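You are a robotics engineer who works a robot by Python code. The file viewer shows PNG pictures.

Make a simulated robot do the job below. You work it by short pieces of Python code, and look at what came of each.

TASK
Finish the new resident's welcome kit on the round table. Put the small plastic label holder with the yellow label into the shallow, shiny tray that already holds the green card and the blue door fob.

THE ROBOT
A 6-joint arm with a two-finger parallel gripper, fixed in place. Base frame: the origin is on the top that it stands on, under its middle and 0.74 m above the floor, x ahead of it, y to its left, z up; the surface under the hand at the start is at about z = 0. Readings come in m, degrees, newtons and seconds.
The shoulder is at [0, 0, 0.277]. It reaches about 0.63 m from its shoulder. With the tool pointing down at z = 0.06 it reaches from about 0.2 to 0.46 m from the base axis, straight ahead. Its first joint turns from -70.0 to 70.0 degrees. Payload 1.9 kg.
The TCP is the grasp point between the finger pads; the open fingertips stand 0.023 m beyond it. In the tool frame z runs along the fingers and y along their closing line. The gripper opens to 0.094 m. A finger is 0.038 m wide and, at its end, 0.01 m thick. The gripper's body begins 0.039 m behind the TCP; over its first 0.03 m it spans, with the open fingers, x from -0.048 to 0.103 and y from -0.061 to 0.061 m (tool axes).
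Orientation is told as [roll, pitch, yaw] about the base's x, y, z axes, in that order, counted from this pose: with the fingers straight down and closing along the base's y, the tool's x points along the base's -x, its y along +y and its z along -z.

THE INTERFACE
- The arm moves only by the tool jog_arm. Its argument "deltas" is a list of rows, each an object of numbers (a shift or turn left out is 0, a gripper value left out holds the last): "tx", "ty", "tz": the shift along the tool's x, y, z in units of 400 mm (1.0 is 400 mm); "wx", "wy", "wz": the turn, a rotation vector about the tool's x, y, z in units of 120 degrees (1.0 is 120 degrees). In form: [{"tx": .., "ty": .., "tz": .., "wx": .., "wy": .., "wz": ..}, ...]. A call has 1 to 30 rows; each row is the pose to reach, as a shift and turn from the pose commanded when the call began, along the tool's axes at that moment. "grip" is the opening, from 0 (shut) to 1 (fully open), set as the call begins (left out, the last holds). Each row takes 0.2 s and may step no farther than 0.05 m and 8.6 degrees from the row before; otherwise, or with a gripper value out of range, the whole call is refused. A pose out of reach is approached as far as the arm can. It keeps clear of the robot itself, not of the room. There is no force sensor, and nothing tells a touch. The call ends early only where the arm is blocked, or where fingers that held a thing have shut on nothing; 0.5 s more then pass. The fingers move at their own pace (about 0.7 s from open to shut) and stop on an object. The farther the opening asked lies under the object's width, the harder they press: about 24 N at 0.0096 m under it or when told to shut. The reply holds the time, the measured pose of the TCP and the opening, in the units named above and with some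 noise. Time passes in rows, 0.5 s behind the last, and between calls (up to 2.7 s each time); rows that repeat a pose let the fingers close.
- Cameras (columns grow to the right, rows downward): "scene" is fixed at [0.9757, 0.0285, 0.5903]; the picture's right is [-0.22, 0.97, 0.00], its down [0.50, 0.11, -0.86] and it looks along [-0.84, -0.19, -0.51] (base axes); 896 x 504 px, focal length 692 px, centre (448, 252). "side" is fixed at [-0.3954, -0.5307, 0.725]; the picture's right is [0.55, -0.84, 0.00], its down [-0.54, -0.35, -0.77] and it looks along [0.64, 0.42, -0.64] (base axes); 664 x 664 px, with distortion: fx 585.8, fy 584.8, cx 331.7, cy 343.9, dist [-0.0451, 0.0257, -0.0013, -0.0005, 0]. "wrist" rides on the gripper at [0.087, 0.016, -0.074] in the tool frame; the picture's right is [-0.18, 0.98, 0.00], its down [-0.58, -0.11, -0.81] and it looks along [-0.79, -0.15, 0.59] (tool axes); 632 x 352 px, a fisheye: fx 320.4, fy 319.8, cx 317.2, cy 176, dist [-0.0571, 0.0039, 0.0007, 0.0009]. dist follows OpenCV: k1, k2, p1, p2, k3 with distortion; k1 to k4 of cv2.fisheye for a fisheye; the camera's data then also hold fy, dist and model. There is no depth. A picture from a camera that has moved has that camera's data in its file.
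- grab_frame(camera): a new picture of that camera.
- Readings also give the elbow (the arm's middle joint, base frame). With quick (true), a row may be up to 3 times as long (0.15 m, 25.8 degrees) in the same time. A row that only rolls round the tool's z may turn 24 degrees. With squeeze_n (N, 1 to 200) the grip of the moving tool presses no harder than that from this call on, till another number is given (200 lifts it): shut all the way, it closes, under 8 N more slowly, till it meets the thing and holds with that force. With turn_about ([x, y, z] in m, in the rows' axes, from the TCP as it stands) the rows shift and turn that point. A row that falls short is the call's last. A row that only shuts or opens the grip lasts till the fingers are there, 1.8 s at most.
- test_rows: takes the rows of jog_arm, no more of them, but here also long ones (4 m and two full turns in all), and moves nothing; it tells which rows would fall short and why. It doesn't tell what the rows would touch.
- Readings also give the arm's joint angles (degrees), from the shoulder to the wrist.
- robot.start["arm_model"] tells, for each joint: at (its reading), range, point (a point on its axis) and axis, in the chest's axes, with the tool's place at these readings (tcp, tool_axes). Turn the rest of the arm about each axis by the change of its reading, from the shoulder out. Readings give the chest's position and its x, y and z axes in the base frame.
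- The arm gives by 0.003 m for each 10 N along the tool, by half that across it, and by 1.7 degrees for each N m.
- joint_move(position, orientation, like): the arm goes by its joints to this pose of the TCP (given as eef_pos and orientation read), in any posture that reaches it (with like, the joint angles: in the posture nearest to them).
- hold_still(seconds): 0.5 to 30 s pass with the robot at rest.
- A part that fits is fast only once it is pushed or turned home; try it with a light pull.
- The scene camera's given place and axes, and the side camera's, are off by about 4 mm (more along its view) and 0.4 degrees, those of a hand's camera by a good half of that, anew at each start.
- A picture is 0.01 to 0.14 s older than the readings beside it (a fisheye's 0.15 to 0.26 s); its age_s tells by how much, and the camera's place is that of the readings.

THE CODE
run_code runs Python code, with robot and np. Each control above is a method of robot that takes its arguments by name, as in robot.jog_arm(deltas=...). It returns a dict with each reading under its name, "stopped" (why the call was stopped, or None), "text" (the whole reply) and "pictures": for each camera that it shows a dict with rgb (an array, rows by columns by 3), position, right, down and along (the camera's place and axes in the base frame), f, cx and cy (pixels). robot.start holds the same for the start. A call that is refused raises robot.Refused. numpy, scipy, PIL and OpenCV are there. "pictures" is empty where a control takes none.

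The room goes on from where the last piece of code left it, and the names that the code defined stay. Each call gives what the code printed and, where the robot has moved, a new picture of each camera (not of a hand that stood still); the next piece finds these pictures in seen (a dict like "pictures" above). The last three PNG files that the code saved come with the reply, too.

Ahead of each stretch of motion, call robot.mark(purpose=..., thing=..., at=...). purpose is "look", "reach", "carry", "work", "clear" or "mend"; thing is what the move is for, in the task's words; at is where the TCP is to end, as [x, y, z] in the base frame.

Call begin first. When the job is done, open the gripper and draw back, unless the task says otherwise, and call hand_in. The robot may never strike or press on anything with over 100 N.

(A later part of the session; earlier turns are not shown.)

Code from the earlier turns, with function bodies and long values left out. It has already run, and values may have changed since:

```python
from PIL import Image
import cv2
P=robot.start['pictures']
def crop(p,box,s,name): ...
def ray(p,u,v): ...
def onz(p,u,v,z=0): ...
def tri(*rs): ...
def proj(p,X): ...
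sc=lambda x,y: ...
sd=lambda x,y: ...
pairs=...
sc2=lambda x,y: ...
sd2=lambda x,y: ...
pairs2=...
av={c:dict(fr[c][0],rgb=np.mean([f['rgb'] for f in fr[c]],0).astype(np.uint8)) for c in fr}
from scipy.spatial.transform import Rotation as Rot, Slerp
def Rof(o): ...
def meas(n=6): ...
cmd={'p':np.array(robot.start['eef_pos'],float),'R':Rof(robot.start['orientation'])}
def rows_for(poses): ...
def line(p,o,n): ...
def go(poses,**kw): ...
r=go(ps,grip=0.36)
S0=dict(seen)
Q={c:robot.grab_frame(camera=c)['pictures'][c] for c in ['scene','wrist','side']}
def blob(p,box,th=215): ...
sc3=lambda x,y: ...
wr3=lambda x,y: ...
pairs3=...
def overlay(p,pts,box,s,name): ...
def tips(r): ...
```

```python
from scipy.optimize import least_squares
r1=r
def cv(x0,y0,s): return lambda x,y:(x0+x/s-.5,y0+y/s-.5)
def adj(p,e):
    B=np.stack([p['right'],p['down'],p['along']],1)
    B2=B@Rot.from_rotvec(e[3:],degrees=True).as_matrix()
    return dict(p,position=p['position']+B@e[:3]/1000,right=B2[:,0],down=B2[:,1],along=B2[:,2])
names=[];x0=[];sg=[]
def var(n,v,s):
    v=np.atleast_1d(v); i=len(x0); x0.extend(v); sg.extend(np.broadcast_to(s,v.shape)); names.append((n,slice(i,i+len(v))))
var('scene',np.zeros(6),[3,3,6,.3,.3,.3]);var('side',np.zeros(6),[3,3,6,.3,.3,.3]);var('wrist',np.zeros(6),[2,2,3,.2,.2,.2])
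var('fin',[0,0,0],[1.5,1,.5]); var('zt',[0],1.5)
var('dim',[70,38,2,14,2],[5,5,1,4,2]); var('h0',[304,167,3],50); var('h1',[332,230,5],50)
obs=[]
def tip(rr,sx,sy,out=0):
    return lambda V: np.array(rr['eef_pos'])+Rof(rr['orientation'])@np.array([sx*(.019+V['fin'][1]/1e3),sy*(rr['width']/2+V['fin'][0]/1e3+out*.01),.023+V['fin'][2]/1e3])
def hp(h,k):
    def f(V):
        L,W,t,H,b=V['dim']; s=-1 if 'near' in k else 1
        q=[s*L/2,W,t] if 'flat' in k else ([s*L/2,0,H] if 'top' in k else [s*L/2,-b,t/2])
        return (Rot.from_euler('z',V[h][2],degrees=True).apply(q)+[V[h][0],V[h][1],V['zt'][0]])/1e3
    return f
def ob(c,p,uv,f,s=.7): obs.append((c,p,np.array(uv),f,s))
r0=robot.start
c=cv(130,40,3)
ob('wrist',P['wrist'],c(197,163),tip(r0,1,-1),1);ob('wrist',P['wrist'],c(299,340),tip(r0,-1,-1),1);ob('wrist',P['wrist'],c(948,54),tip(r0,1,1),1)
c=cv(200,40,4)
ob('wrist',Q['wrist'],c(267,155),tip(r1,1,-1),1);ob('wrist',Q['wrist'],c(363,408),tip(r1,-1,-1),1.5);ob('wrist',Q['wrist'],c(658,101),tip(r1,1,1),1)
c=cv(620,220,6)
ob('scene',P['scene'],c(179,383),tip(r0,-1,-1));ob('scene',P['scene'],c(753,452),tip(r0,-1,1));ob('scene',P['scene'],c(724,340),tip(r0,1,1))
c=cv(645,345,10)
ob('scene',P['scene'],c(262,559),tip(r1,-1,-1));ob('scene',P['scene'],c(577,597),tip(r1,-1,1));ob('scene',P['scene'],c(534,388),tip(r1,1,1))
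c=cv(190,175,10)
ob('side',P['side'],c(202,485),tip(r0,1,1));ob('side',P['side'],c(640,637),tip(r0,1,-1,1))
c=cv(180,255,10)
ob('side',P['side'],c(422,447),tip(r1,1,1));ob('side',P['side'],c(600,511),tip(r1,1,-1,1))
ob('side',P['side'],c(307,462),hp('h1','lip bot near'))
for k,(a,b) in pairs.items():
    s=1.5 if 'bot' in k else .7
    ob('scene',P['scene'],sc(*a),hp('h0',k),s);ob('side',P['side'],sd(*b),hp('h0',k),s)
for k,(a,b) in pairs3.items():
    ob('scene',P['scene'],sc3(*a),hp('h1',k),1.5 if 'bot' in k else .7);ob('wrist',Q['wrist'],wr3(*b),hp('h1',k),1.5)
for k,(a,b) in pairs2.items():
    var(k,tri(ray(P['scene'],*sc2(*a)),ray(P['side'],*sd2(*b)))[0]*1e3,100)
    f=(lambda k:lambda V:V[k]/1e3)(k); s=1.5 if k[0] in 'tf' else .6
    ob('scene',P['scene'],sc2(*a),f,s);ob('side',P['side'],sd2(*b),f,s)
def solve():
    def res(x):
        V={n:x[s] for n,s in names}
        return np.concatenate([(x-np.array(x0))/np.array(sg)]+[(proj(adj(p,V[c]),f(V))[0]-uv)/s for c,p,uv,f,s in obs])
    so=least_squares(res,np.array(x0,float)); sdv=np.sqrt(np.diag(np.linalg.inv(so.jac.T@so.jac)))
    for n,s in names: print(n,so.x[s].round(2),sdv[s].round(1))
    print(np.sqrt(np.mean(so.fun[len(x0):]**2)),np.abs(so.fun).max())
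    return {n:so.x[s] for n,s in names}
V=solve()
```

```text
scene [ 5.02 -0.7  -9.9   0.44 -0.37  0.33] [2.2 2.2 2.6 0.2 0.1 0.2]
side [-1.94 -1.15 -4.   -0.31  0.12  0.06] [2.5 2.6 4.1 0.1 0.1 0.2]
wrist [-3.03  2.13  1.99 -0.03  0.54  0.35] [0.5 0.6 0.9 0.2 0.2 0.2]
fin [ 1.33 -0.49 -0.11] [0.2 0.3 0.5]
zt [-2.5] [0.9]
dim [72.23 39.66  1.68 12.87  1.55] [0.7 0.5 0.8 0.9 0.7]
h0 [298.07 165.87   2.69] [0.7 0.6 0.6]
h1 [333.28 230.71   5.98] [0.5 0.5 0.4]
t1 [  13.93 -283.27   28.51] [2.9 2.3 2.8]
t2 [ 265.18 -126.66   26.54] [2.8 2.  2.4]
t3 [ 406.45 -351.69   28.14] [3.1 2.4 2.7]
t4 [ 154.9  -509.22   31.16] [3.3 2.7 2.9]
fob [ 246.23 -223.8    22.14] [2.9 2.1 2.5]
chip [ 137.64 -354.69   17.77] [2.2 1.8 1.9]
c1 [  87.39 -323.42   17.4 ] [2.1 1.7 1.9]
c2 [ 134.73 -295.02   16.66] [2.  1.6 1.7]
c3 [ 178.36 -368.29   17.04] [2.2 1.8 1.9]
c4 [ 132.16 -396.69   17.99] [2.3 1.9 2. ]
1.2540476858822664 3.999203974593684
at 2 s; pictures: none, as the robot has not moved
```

```python
def bez(ctrl,o,n,rot=(0,1)):
    from math import comb
    C=np.array([cmd['p']]+list(ctrl),float);m=len(C)-1
    t=np.linspace(0,1,400);B=sum(comb(m,i)*(t**i*(1-t)**(m-i))[:,None]*C[i] for i in range(m+1))
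    L=np.r_[0,np.cumsum(np.linalg.norm(np.diff(B,axis=0),axis=1))];L/=L[-1]
    sl=Slerp([0,1],Rot.from_matrix([cmd['R'],Rof(o)]))
    ss=[(1-np.cos(np.pi*(i+1)/n))/2 for i in range(n)]
    return [(np.array([np.interp(s,L,B[:,j]) for j in range(3)]),sl(np.clip((s-rot[0])/(rot[1]-rot[0]),0,1)).as_matrix()) for s in ss]
tgt=[0.333,0.2315,0.034]
ps=bez([[0.333,0.2315,0.058],[0.333,0.2315,0.056],tgt],[0,0,6],7,(0,.8))
for p,_ in ps: print(p)
print(robot.test_rows(deltas=rows_for(ps))['text'])
robot.mark(purpose='reach',thing='label holder with the yellow label',at=tgt)
r2=go(ps)
```

```text
[0.3058 0.1709 0.058 ]
[0.3107 0.1818 0.0579]
[0.3178 0.1976 0.0576]
[0.3256 0.2151 0.0563]
[0.332  0.2292 0.0498]
[0.333  0.2315 0.0383]
[0.333  0.2315 0.034 ]
every row is in reach
time: 4.2
eef_pos: [0.3337, 0.2315, 0.0327]
orientation: [0.0, -0.1, 5.9]
width: 0.034
joint angles: [-34.8, 71.7, 0.0, 66.7, -12.7, 48.4, 16.2]
elbow: [0.2059, 0.146, 0.3361]
joints allow a turn about the tool's z of: [150.0, -190.0]
chest position: [0.0002, -0.0006, 0.2775]
chest axes: [[1.0, 0.0, 0.0], [0.0, 1.0, 0.0], [0.0, 0.0, 1.0]]
at 4 s; pictures: scene, wrist, side
```

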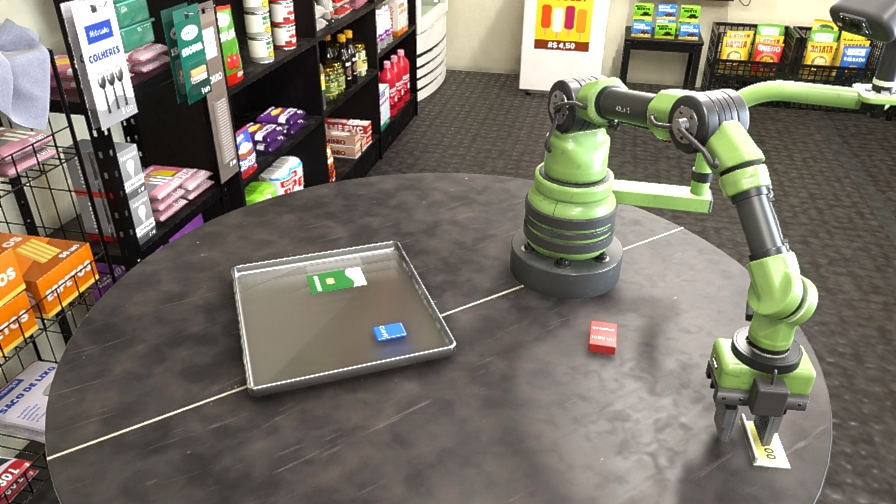

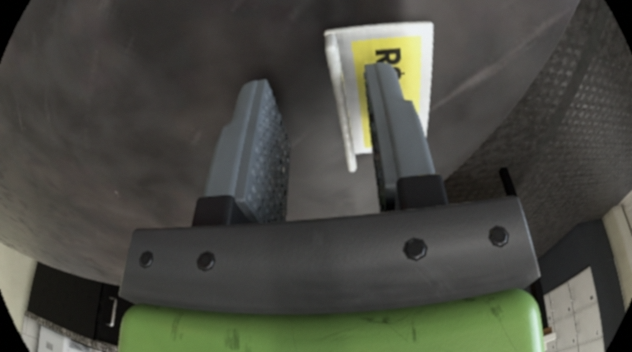

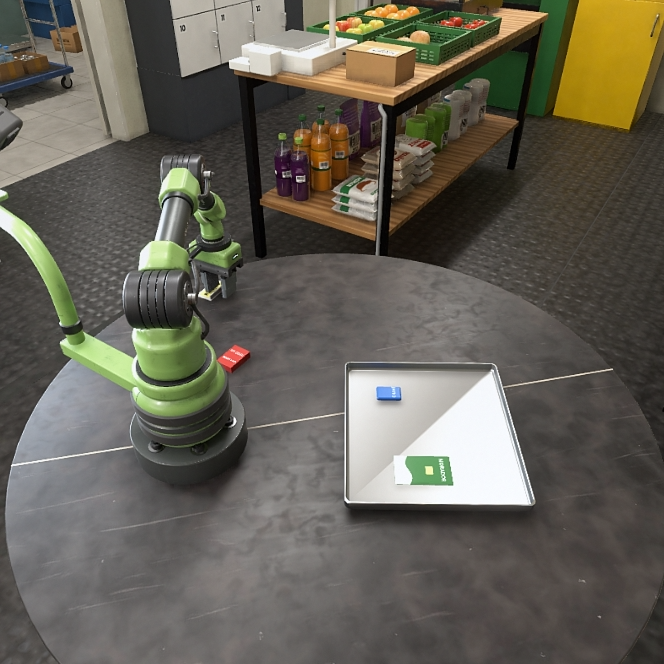

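```python
Q2={c:robot.grab_frame(camera=c)['pictures'][c] for c in ['scene','wrist','side']}
print(Q2['wrist']['position'],seen['wrist']['position'])
crop(Q2['scene'],(705,390,805,480),10,'a.png')
crop(Q2['wrist'],(300,10,450,185),6,'b.png')
crop(Q2['side'],(180,255,270,325),10,'c.png')
```

```text
[0.244  0.2382 0.1068] [0.244  0.2382 0.1068]
at 4 s; pictures: a.png, b.png, c.png
```

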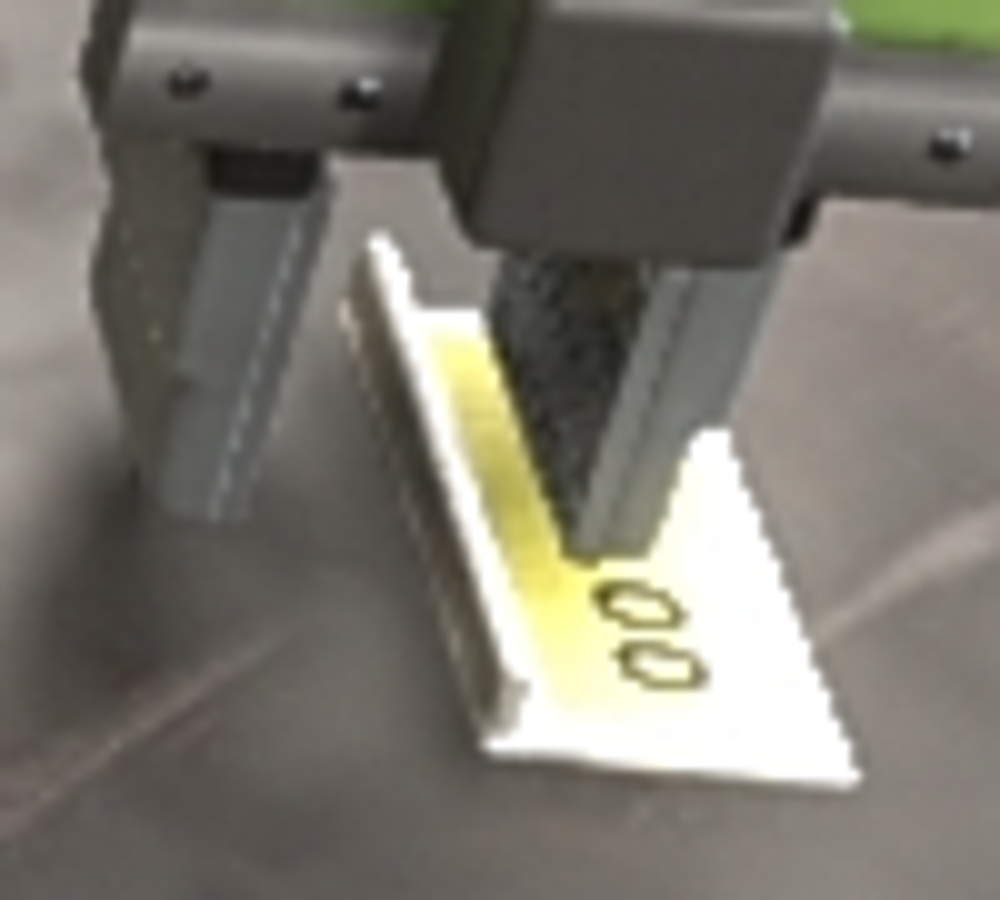

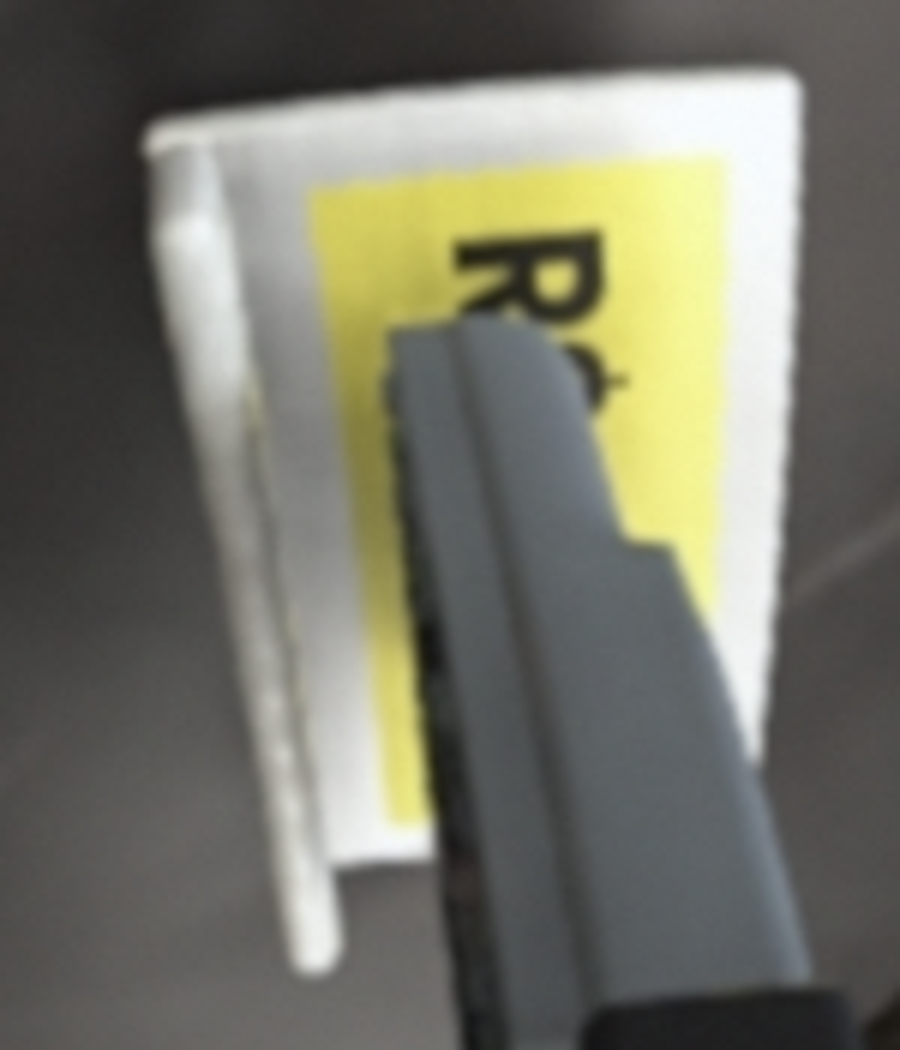

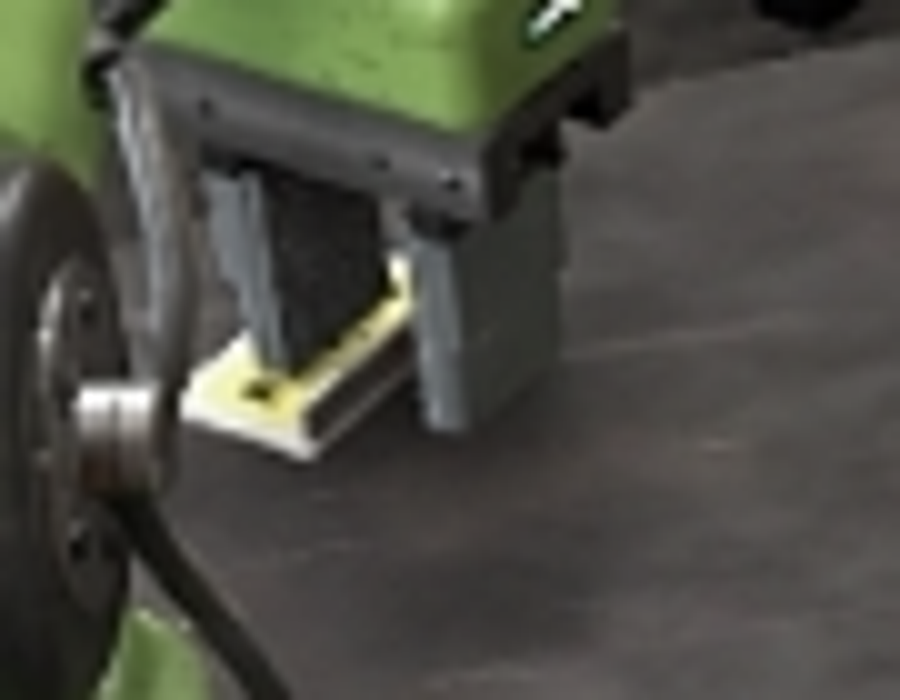

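```python
# drop the observations of the holder's in-between pose
obs=[o for o in obs if not (o[3].__closure__ and any(cc.cell_contents=='h1' for cc in o[3].__closure__ if isinstance(cc.cell_contents,str)))]
var('h2',[335,235,6],50)
c=cv(705,390,10)
ob('scene',P['scene'],c(245,523),tip(r2,-1,-1));ob('scene',P['scene'],c(572,560),tip(r2,-1,1))
for k,a in {'flat far':(861,778),'lip top near':(380,232),'lip top far':(516,680),'lip bot far':(480,748)}.items(): ob('scene',P['scene'],c(*a),hp('h2',k))
c=cv(300,10,6)
for k,a in {'flat near':(802,76),'lip top near':(192,220),'lip top far':(317,973),'lip bot near':(143,135)}.items(): ob('wrist',Q2['wrist'],c(*a),hp('h2',k),1.5)
c=cv(180,255,10)
ob('side',P['side'],c(307,462),hp('h2','lip bot near'));ob('side',P['side'],c(287,377),tip(r2,1,1));ob('side',P['side'],c(468,437),tip(r2,1,-1,1))
V=solve()
R=Rof(r2['orientation'])
for k in ['lip top near','lip top far','flat near','flat far']: print(k,R.T@(hp('h2',k)(V)-r2['eef_pos']))
```

```text
scene [  0.47  -2.52 -10.1    0.13  -0.06  -0.16] [2.1 2.2 2.3 0.2 0.1 0.1]
side [-0.97  0.54  1.15 -0.09  0.04  0.07] [2.4 2.6 3.9 0.1 0.1 0.2]
wrist [-2.43  1.15  5.12 -0.    0.13  0.05] [0.5 0.6 0.9 0.2 0.2 0.2]
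fin [ 0.95 -0.75  0.04] [0.2 0.3 0.5]
zt [-0.2] [0.9]
dim [69.99 38.55  2.06 12.78  1.83] [0.7 0.5 0.8 0.8 0.5]
h0 [301.37 168.07   2.89] [0.7 0.5 0.6]
h1 [332. 230.   5.] [50. 50. 50.]
t1 [  18.68 -280.13   25.49] [2.9 2.3 2.8]
t2 [ 268.87 -124.16   25.73] [2.8 1.9 2.4]
t3 [ 410.93 -348.16   26.33] [3.  2.3 2.6]
t4 [ 160.4  -505.5    26.82] [3.2 2.6 2.9]
fob [ 250.46 -220.85   20.57] [2.9 2.1 2.5]
chip [ 142.63 -351.23   14.67] [2.2 1.7 1.8]
c1 [  92.29 -320.07   14.34] [2.1 1.7 1.8]
c2 [ 139.47 -291.75   14.06] [2.  1.6 1.7]
c3 [ 183.36 -364.76   14.02] [2.2 1.7 1.8]
c4 [ 137.32 -393.13   14.5 ] [2.3 1.8 1.9]
h2 [337.34 238.81   5.45] [0.4 0.4 0.4]
0.6675525245572747 2.741931209414048
lip top near [0.0307 0.0072 0.0201]
lip top far [-0.0393  0.0066  0.0202]
flat near [0.0304 0.0457 0.0308]
flat far [-0.0396  0.0452  0.0309]
at 4 s; pictures: none, as the robot has not moved
```

```python
tgt=[0.3367,0.2387,0.0287]
robot.mark(purpose='reach',thing='label holder with the yellow label',at=tgt)
r3=go(line(tgt,[0,0,5.5],2))
r4=go([(cmd['p'],cmd['R'])],grip=0,squeeze_n=18)
Q3={c:robot.grab_frame(camera=c)['pictures'][c] for c in ['scene','wrist','side']}
crop(Q3['scene'],(705,390,805,480),10,'a.png')
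crop(Q3['wrist'],(250,0,450,200),5,'b.png')
```

```text
time: 5.1
eef_pos: [0.3376, 0.2384, 0.0271]
orientation: [0.0, 0.1, 5.3]
width: 0.034
joint angles: [-35.2, 74.2, 0.0, 61.8, -13.5, 51.2, 16.3]
elbow: [0.2045, 0.1451, 0.3249]
joints allow a turn about the tool's z of: [150.0, -190.0]
chest position: [0.0002, -0.0006, 0.2775]
chest axes: [[1.0, 0.0, 0.0], [0.0, 1.0, 0.0], [0.0, 0.0, 1.0]]
time: 6.5
eef_pos: [0.3376, 0.2386, 0.0271]
orientation: [0.0, 0.1, 5.3]
width: 0.0033
joint angles: [-35.2, 74.2, 0.0, 61.8, -13.5, 51.3, 16.3]
elbow: [0.2045, 0.1451, 0.3249]
joints allow a turn about the tool's z of: [150.0, -190.0]
chest position: [0.0002, -0.0006, 0.2775]
chest axes: [[1.0, 0.0, 0.0], [0.0, 1.0, 0.0], [0.0, 0.0, 1.0]]
at 7 s; pictures: scene, wrist, side, a.png, b.png
```

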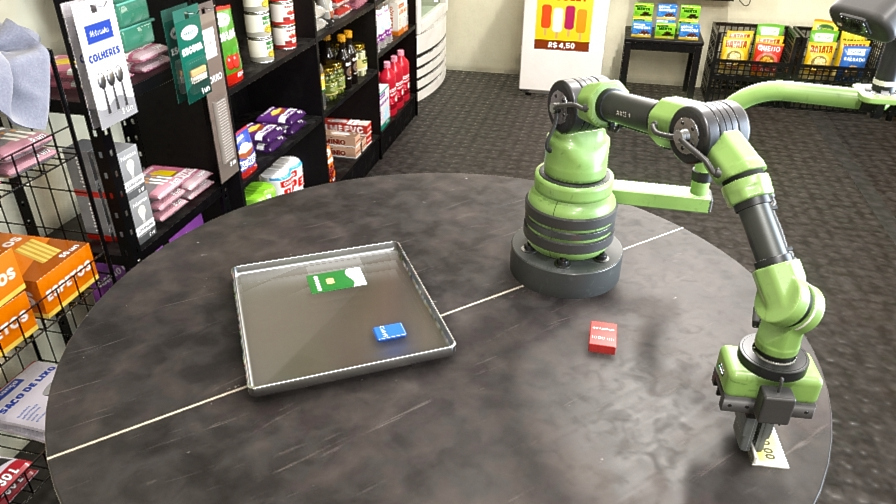

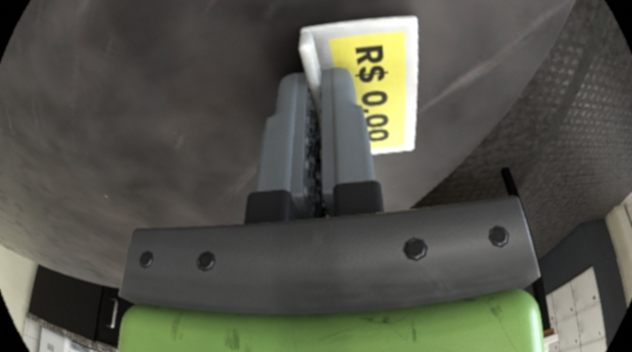

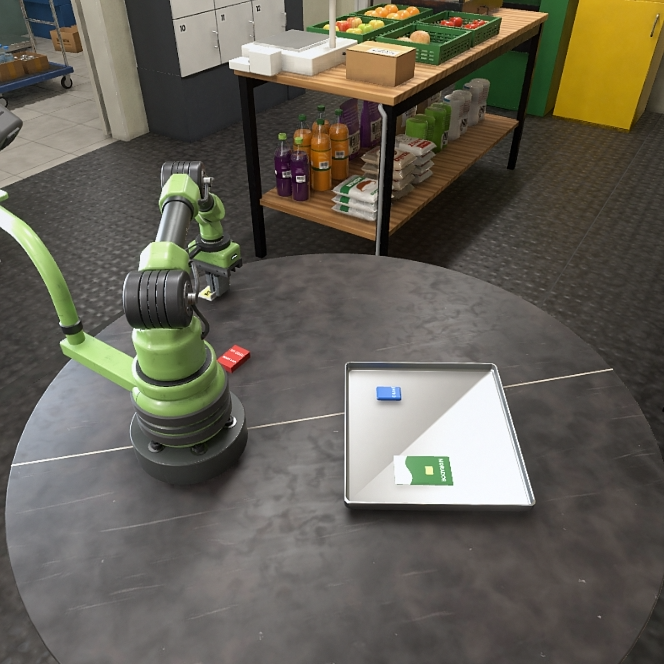

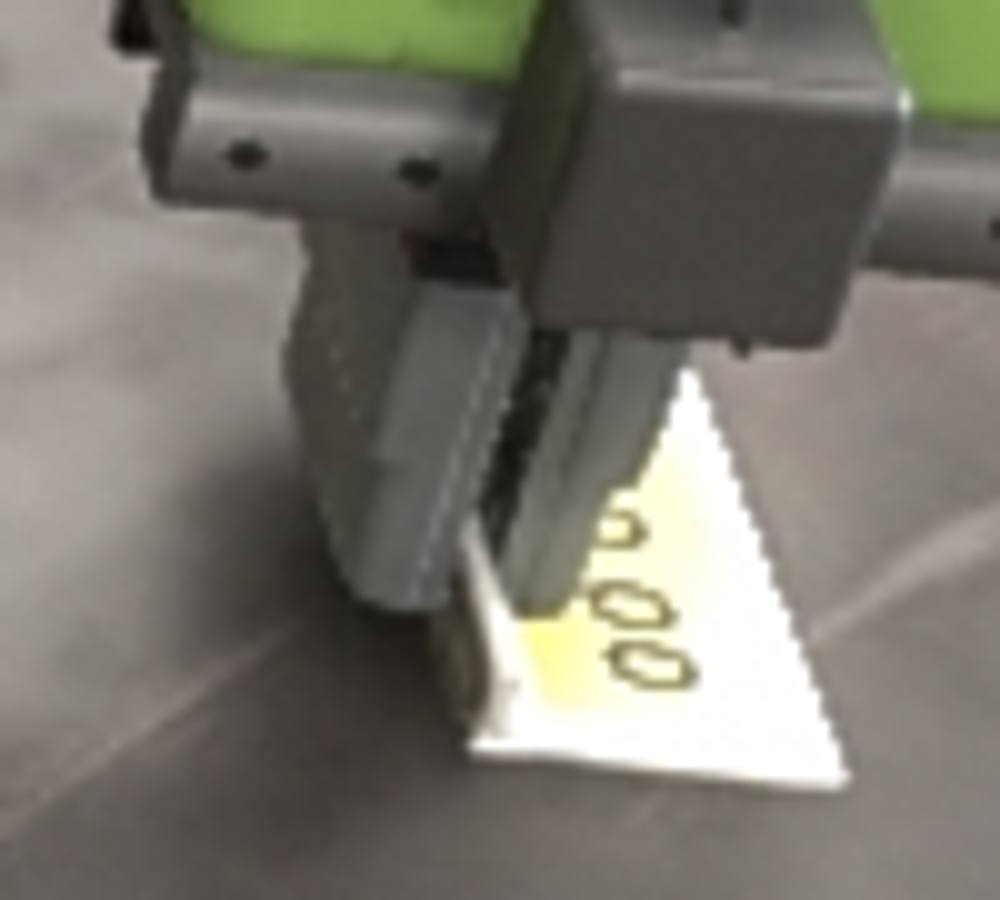

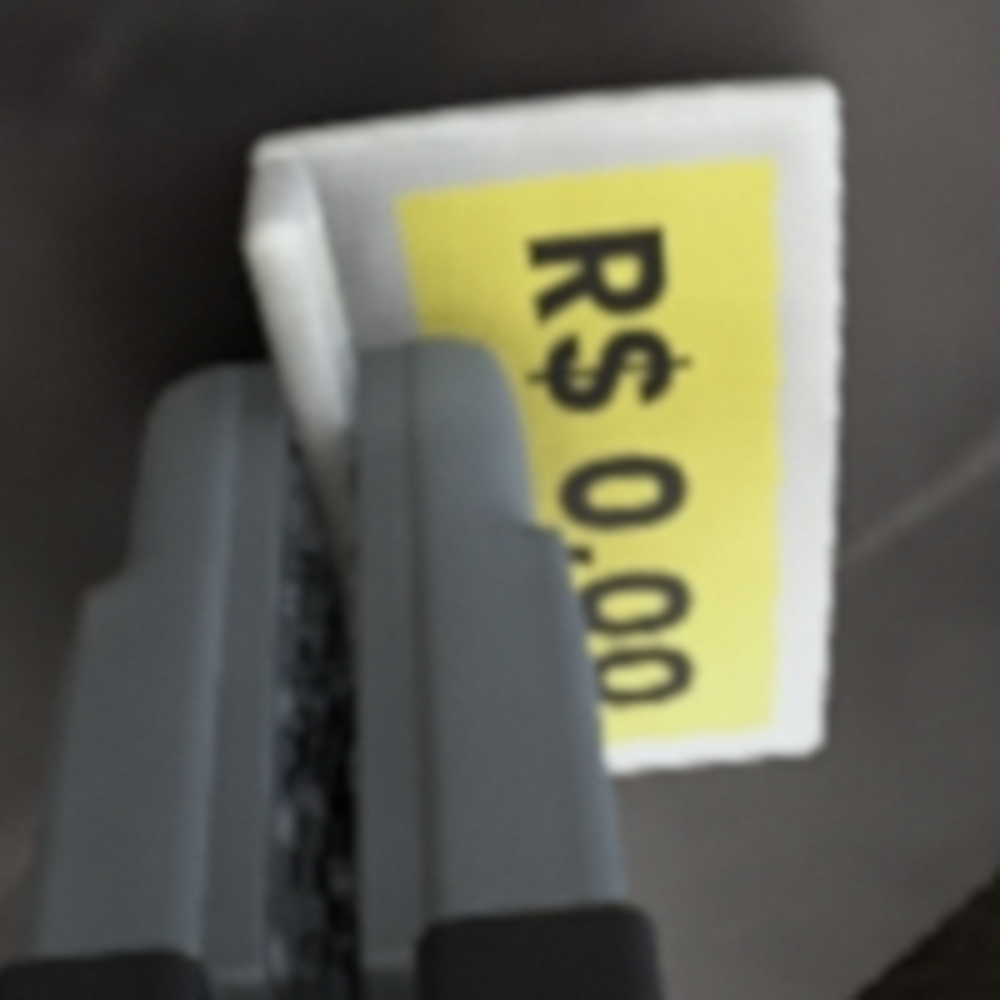

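```python
tgt=[0.218,-0.320,0.054]
s=cmd['p']
ps=bez([[s[0],s[1],0.11],[s[0],s[1],0.13],[0.36,-0.08,0.11],[tgt[0],tgt[1],0.14],[tgt[0],tgt[1],0.12],tgt],[0,0,-58],23,(.06,.92))
pp=np.array([s]+[p for p,_ in ps]);print(pp,np.linalg.norm(np.diff(pp,axis=0),axis=1).max())
t=robot.test_rows(deltas=rows_for(ps))['text'];print(t)
if 'every row is in reach' in t:
    robot.mark(purpose='carry',thing='label holder with the yellow label',at=[tgt[0],tgt[1],0.041])
    r5=go(ps)
    Q5={c:robot.grab_frame(camera=c)['pictures'][c] for c in ['scene','wrist','side']}
    crop(Q5['scene'],(280,255,420,365),7,'a.png')
    crop(Q5['side'],(365,365,495,495),7,'b.png')
    crop(Q5['wrist'],(0,0,632,352),2,'c.png')
```

```text
[[ 0.3367  0.2387  0.0287]
 [ 0.3367  0.2387  0.0318]
 [ 0.3367  0.2386  0.0409]
 [ 0.3368  0.2373  0.056 ]
 [ 0.3369  0.2297  0.0751]
 [ 0.3368  0.2096  0.0911]
 [ 0.3356  0.1806  0.1013]
 [ 0.3332  0.1464  0.1079]
 [ 0.3294  0.1084  0.1124]
 [ 0.3243  0.0675  0.1157]
 [ 0.3178  0.0247  0.118 ]
 [ 0.31   -0.0192  0.1197]
 [ 0.3009 -0.0634  0.1207]
 [ 0.2908 -0.1068  0.1212]
 [ 0.2798 -0.1488  0.1211]
 [ 0.2683 -0.1885  0.1202]
 [ 0.2565 -0.2251  0.1182]
 [ 0.2448 -0.2578  0.1147]
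 [ 0.2338 -0.2859  0.1086]
 [ 0.2243 -0.3073  0.0978]
 [ 0.2192 -0.3178  0.0811]
 [ 0.2181 -0.3198  0.0662]
 [ 0.218  -0.32    0.0571]
 [ 0.218  -0.32    0.054 ]] 0.04505737537202288
every row is in reach
time: 11.6
eef_pos: [0.2176, -0.3193, 0.0536]
orientation: [-0.2, 0.0, -58.2]
width: 0.0033
joint angles: [55.7, 64.5, 0.0, 77.7, -11.7, 43.9, -8.8]
elbow: [0.1343, -0.1984, 0.3649]
joints allow a turn about the tool's z of: [180.0, -160.0]
chest position: [0.0002, -0.0006, 0.2775]
chest axes: [[1.0, 0.0, 0.0], [0.0, 1.0, 0.0], [0.0, 0.0, 1.0]]
at 12 s; pictures: scene, wrist, side, a.png, b.png, c.png
```

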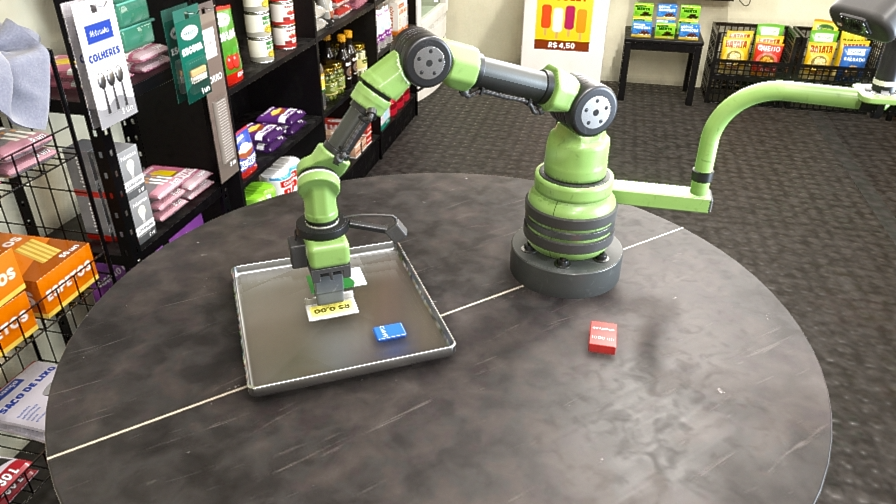

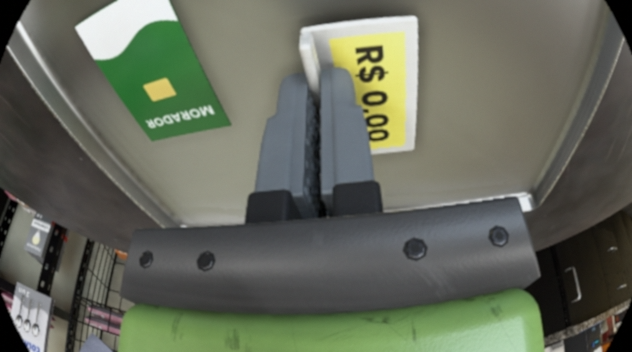

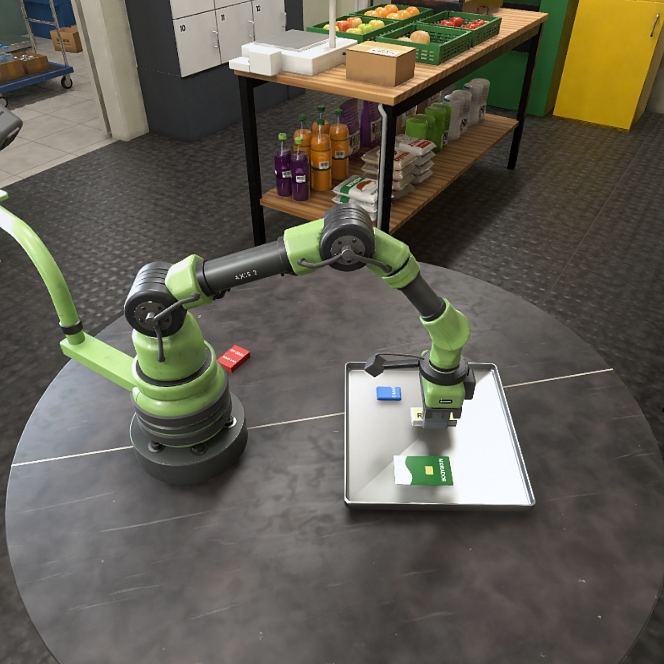

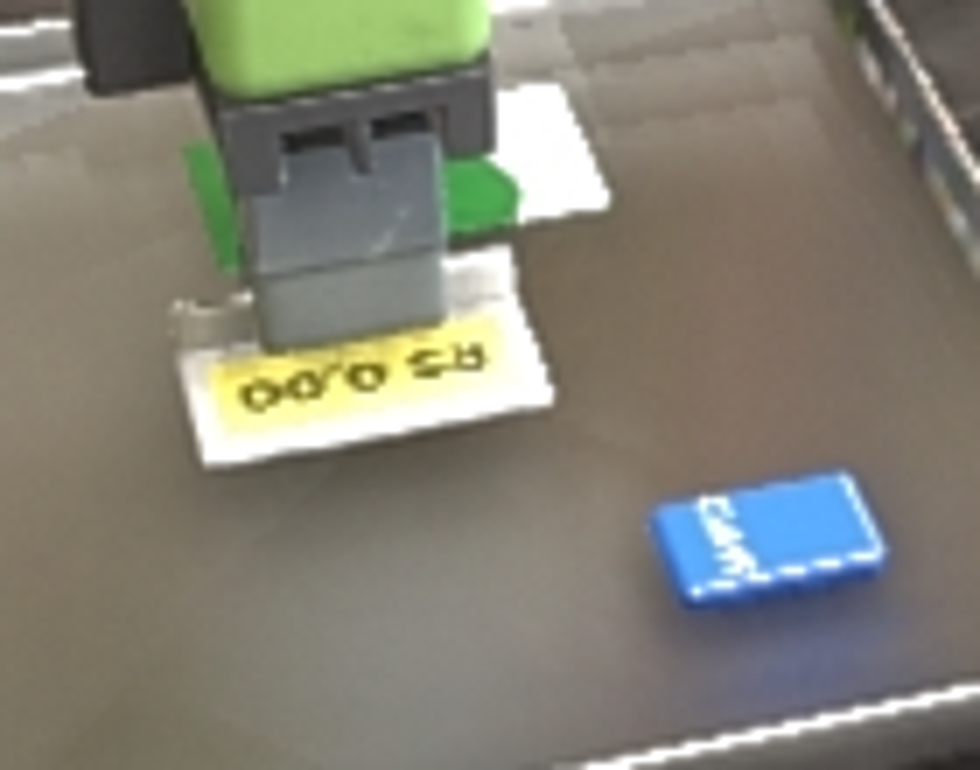

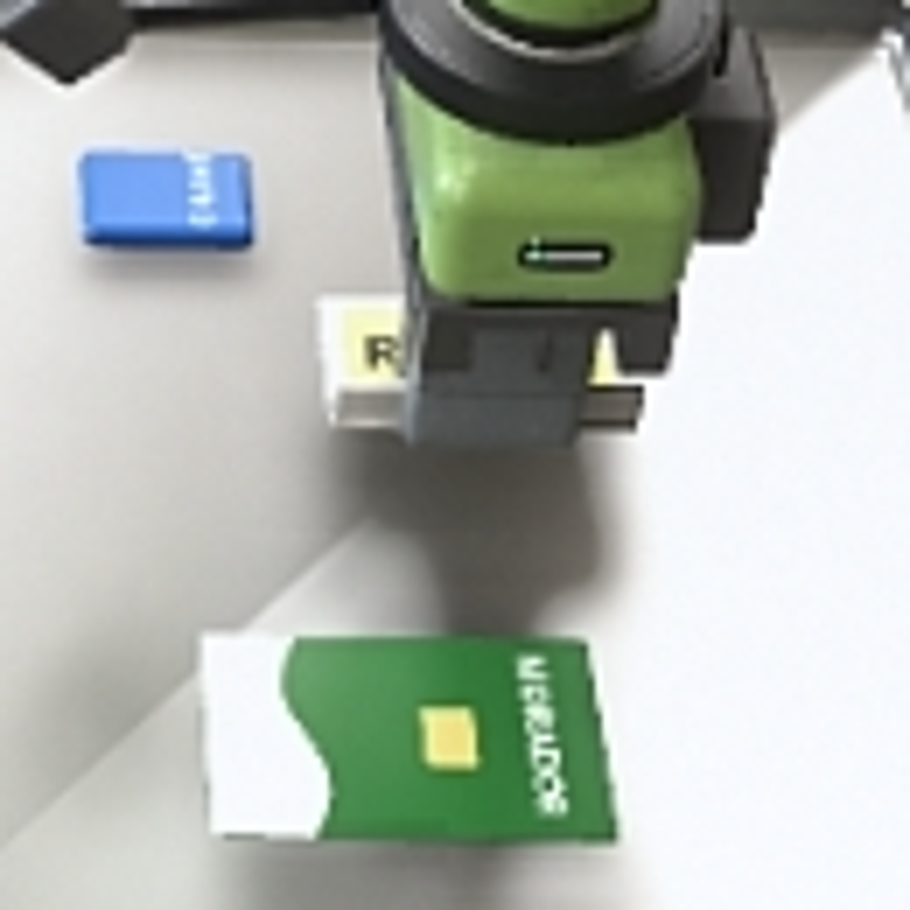

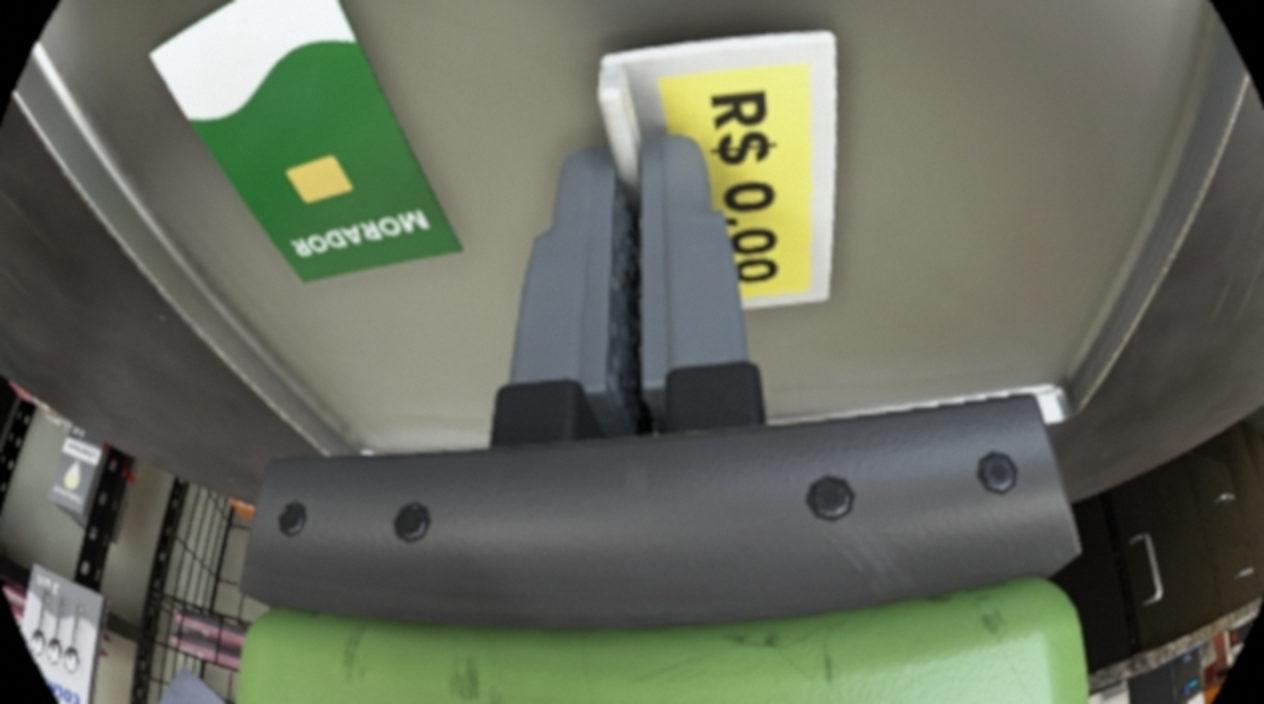

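```python
A={c:adj(Q5[c],V[c]) for c in Q5}
ca,cb,cc=cv(280,255,7),cv(365,365,7),cv(0,0,2)
print('holder flat near',tri(ray(A['scene'],*ca(554,400)),ray(A['side'],*cb(317,298))),tri(ray(A['scene'],*ca(554,400)),ray(A['side'],*cb(317,298)),ray(A['wrist'],*cc(835,35))))
print('lip top near',tri(ray(A['scene'],*ca(511,247)),ray(A['side'],*cb(333,387))))
print('lip top far',tri(ray(A['scene'],*ca(171,303)),ray(A['side'],*cb(645,385))))
for k,w in {'chip':(320,179),'c1':(149,55),'c3':(463,250),'c4':(305,282)}.items():
    a,b=pairs2[k]
    print(k,tri(ray(A['scene'],*sc2(*a)),ray(A['side'],*sd2(*b)))[0],tri(ray(A['scene'],*sc2(*a)),ray(A['side'],*sd2(*b)),ray(A['wrist'],*cc(*w))))
```

```text
holder flat near (array([ 0.2306, -0.2719,  0.0287]), [np.float64(0.00012416970391876698), np.float64(0.00012416970391872128)]) (array([ 0.2311, -0.2714,  0.0286]), [np.float64(0.0005691424842123294), np.float64(0.00037881959537017305), np.float64(0.0007389145873717088)])
lip top near (array([ 0.197 , -0.2922,  0.0409]), [np.float64(0.00015460526854554115), np.float64(0.00015460526854570373)])
lip top far (array([ 0.2344, -0.3514,  0.0425]), [np.float64(0.0002526579667595665), np.float64(0.0002526579667596251)])
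chip [ 0.1427 -0.3512  0.0146] (array([ 0.1437, -0.3504,  0.0133]), [np.float64(0.0019087835346257892), np.float64(0.00027718018147621565), np.float64(0.0019798900130568323)])
c1 [ 0.0923 -0.32    0.0143] (array([ 0.0932, -0.3197,  0.0135]), [np.float64(0.0012303863855606565), np.float64(0.00039676743996814207), np.float64(0.0012032756517770067)])
c3 [ 0.1834 -0.3648  0.014 ] (array([ 0.184 , -0.364 ,  0.0128]), [np.float64(0.0014419186278388325), np.float64(0.0008550215928393065), np.float64(0.0018354883339556187)])
c4 [ 0.1373 -0.3931  0.0145] (array([ 0.1385, -0.3924,  0.0129]), [np.float64(0.0021324362696045276), np.float64(0.00031941431981761707), np.float64(0.002221672377517582)])
at 12 s; pictures: none, as the robot has not moved
```

```python
tgt=[0.218,-0.320,0.0394]
robot.mark(purpose='carry',thing='label holder with the yellow label',at=tgt)
r6=go(line(tgt,[0,0,-58],3))
robot.mark(purpose='clear',thing='label holder with the yellow label',at=[0.212,-0.311,0.17])
r7=go([(cmd['p'],cmd['R'])],grip=0.3)
```

```text
time: 12.5
eef_pos: [0.2172, -0.3204, 0.0394]
orientation: [-0.1, 0.0, -58.2]
width: 0.0033
joint angles: [55.8, 67.0, 0.0, 76.6, -11.2, 42.3, -8.4]
elbow: [0.1391, -0.201, 0.3562]
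joints allow a turn about the tool's z of: [180.0, -160.0]
chest position: [0.0002, -0.0006, 0.2775]
chest axes: [[1.0, 0.0, 0.0], [0.0, 1.0, 0.0], [0.0, 0.0, 1.0]]
time: 13.1
eef_pos: [0.218, -0.3203, 0.0386]
orientation: [-0.1, 0.0, -58.2]
width: 0.0279
joint angles: [55.8, 67.2, 0.0, 76.5, -11.1, 42.2, -8.5]
elbow: [0.1391, -0.201, 0.3562]
joints allow a turn about the tool's z of: [180.0, -160.0]
chest position: [0.0002, -0.0006, 0.2775]
chest axes: [[1.0, 0.0, 0.0], [0.0, 1.0, 0.0], [0.0, 0.0, 1.0]]
at 13 s; pictures: scene, wrist, side
```

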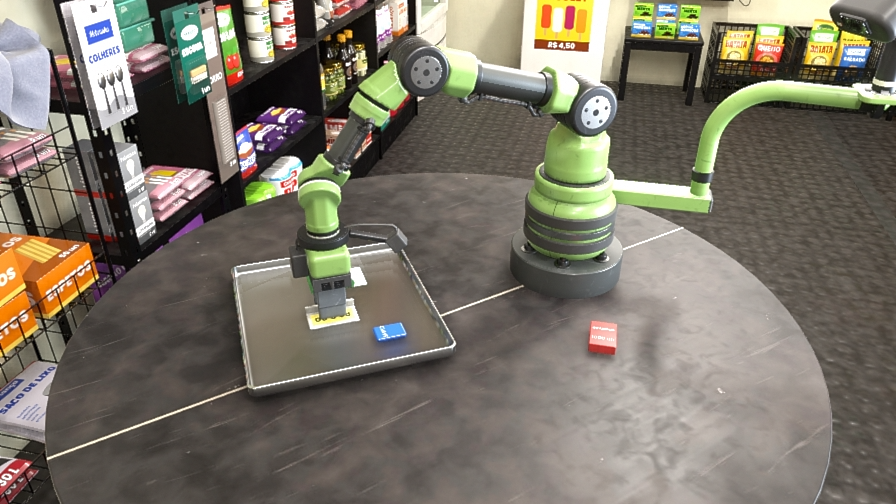

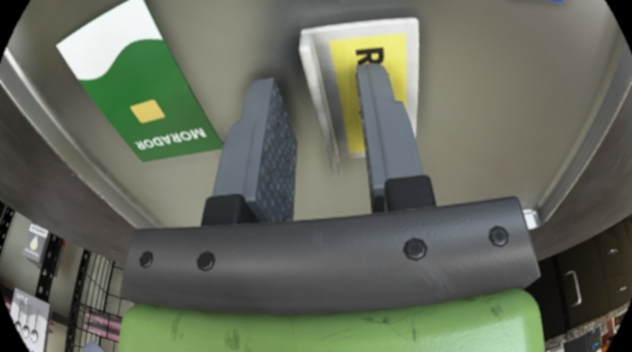

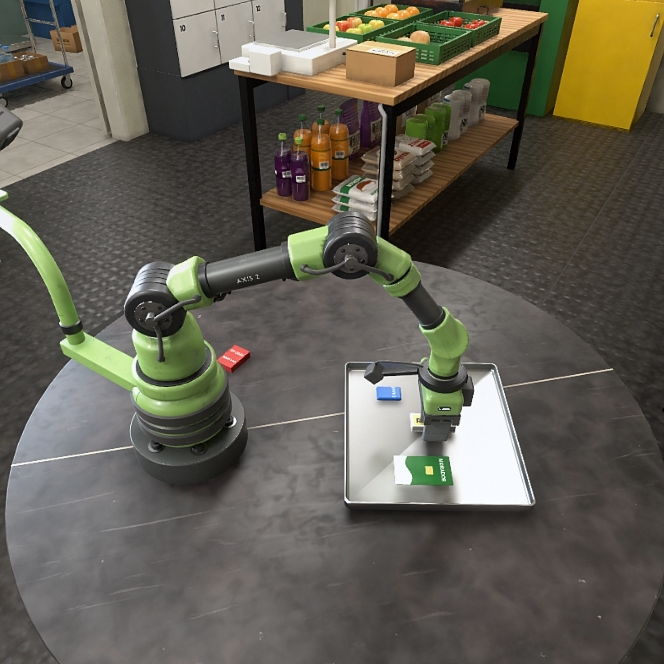

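```python
tgt=[0.205,-0.300,0.19]
robot.mark(purpose='clear',thing='label holder with the yellow label',at=tgt)
r8=go(bez([[0.218,-0.320,0.13],tgt],[0,0,-58],6),grip=0.7)
Q8={c:robot.grab_frame(camera=c)['pictures'][c] for c in ['scene','side']}
crop(Q8['scene'],(220,225,470,405),4,'a.png')
crop(Q8['side'],(330,345,550,525),4,'b.png')
```

```text
time: 14.8
eef_pos: [0.2026, -0.3006, 0.1882]
orientation: [-0.1, -0.1, -58.0]
width: 0.0657
joint angles: [56.0, 40.5, 0.0, 86.2, -16.9, 62.3, -14.6]
elbow: [0.1047, -0.1544, 0.4574]
joints allow a turn about the tool's z of: [180.0, -150.0]
chest position: [0.0002, -0.0006, 0.2775]
chest axes: [[1.0, 0.0, 0.0], [0.0, 1.0, 0.0], [0.0, 0.0, 1.0]]
at 15 s; pictures: scene, wrist, side, a.png, b.png
```

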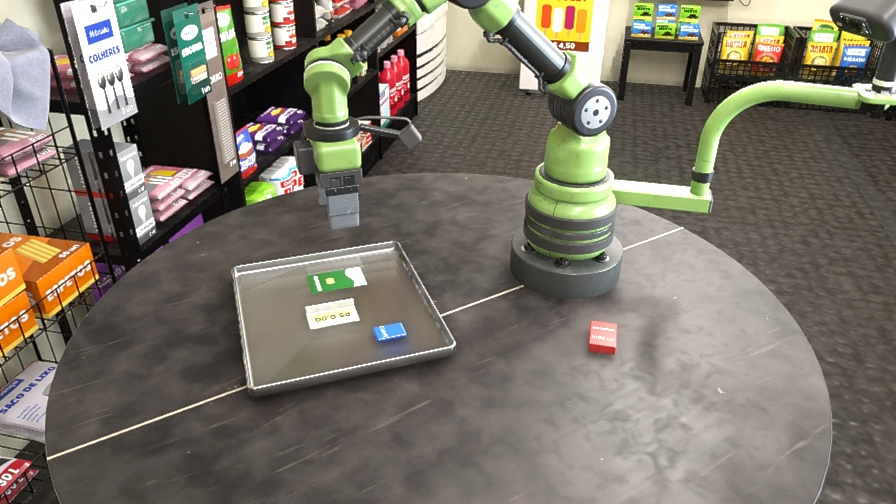

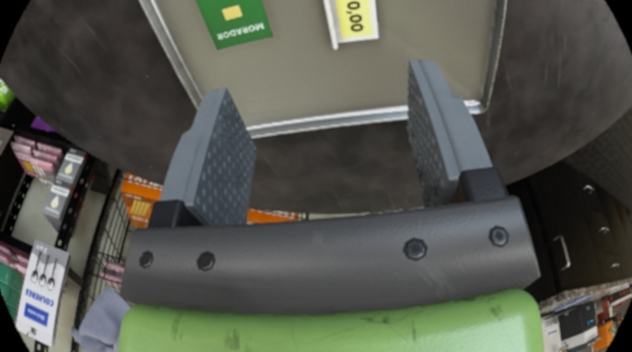

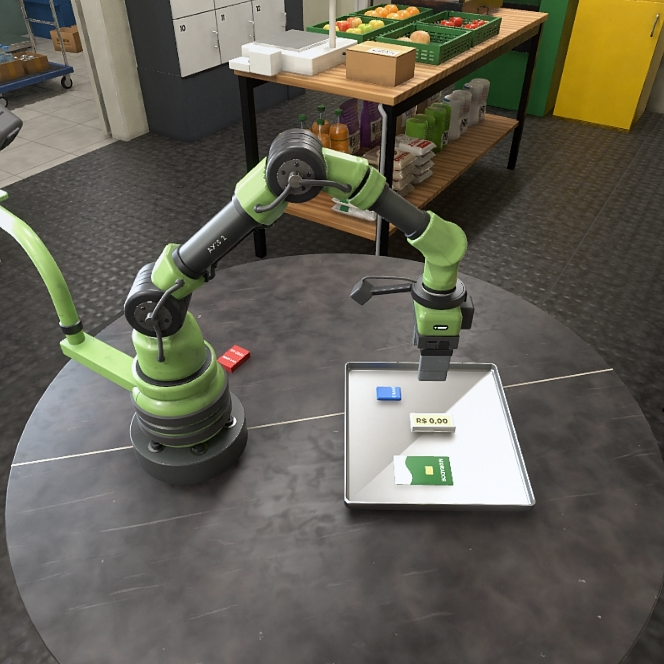

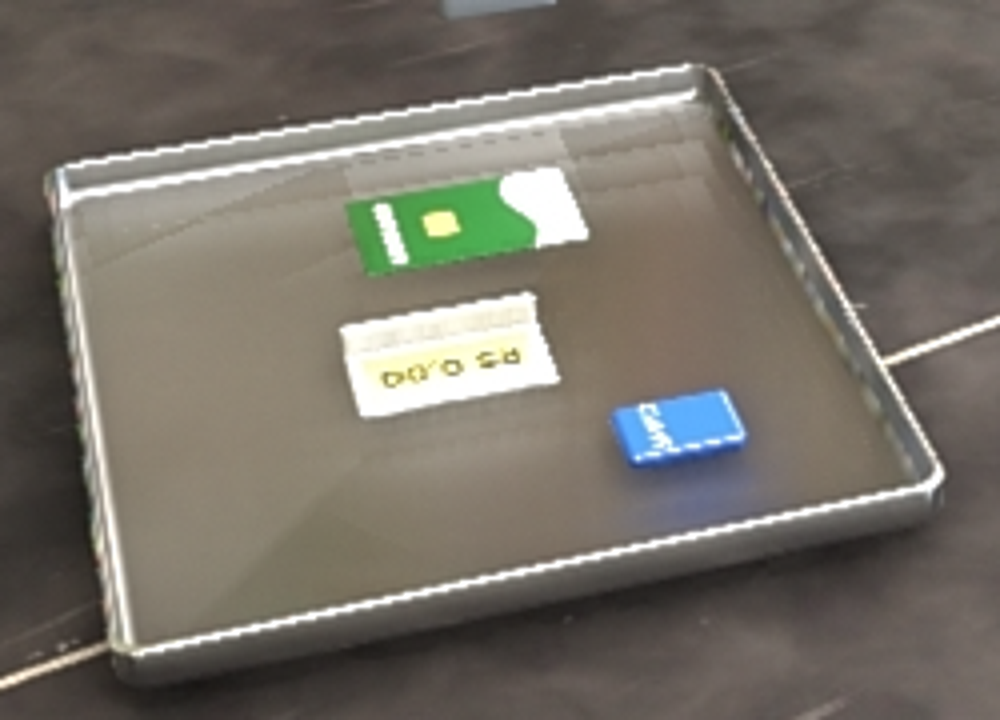

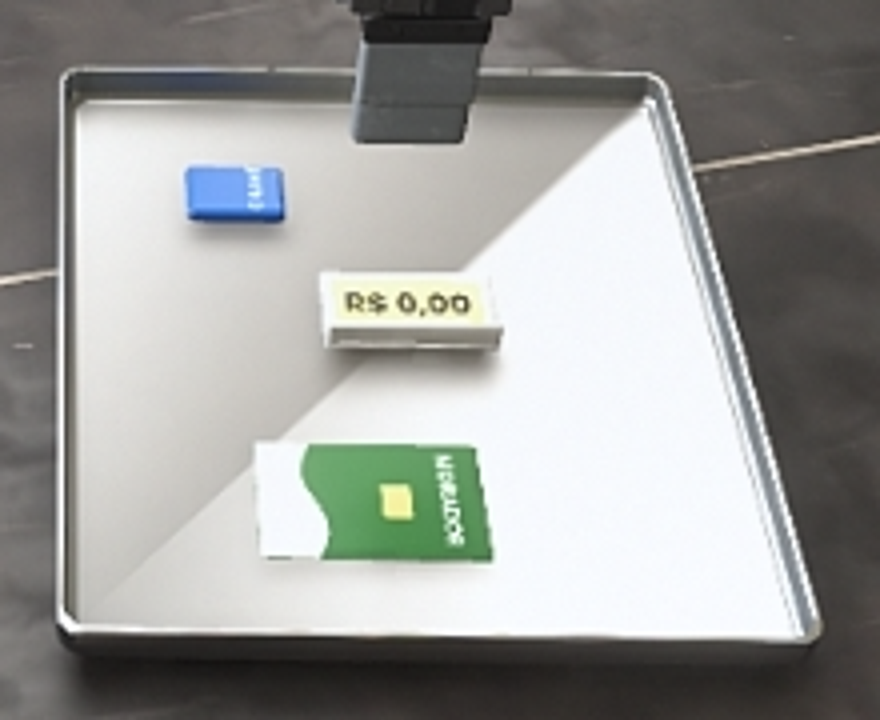

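Request:
hand_in()

```text
Handed in.
```

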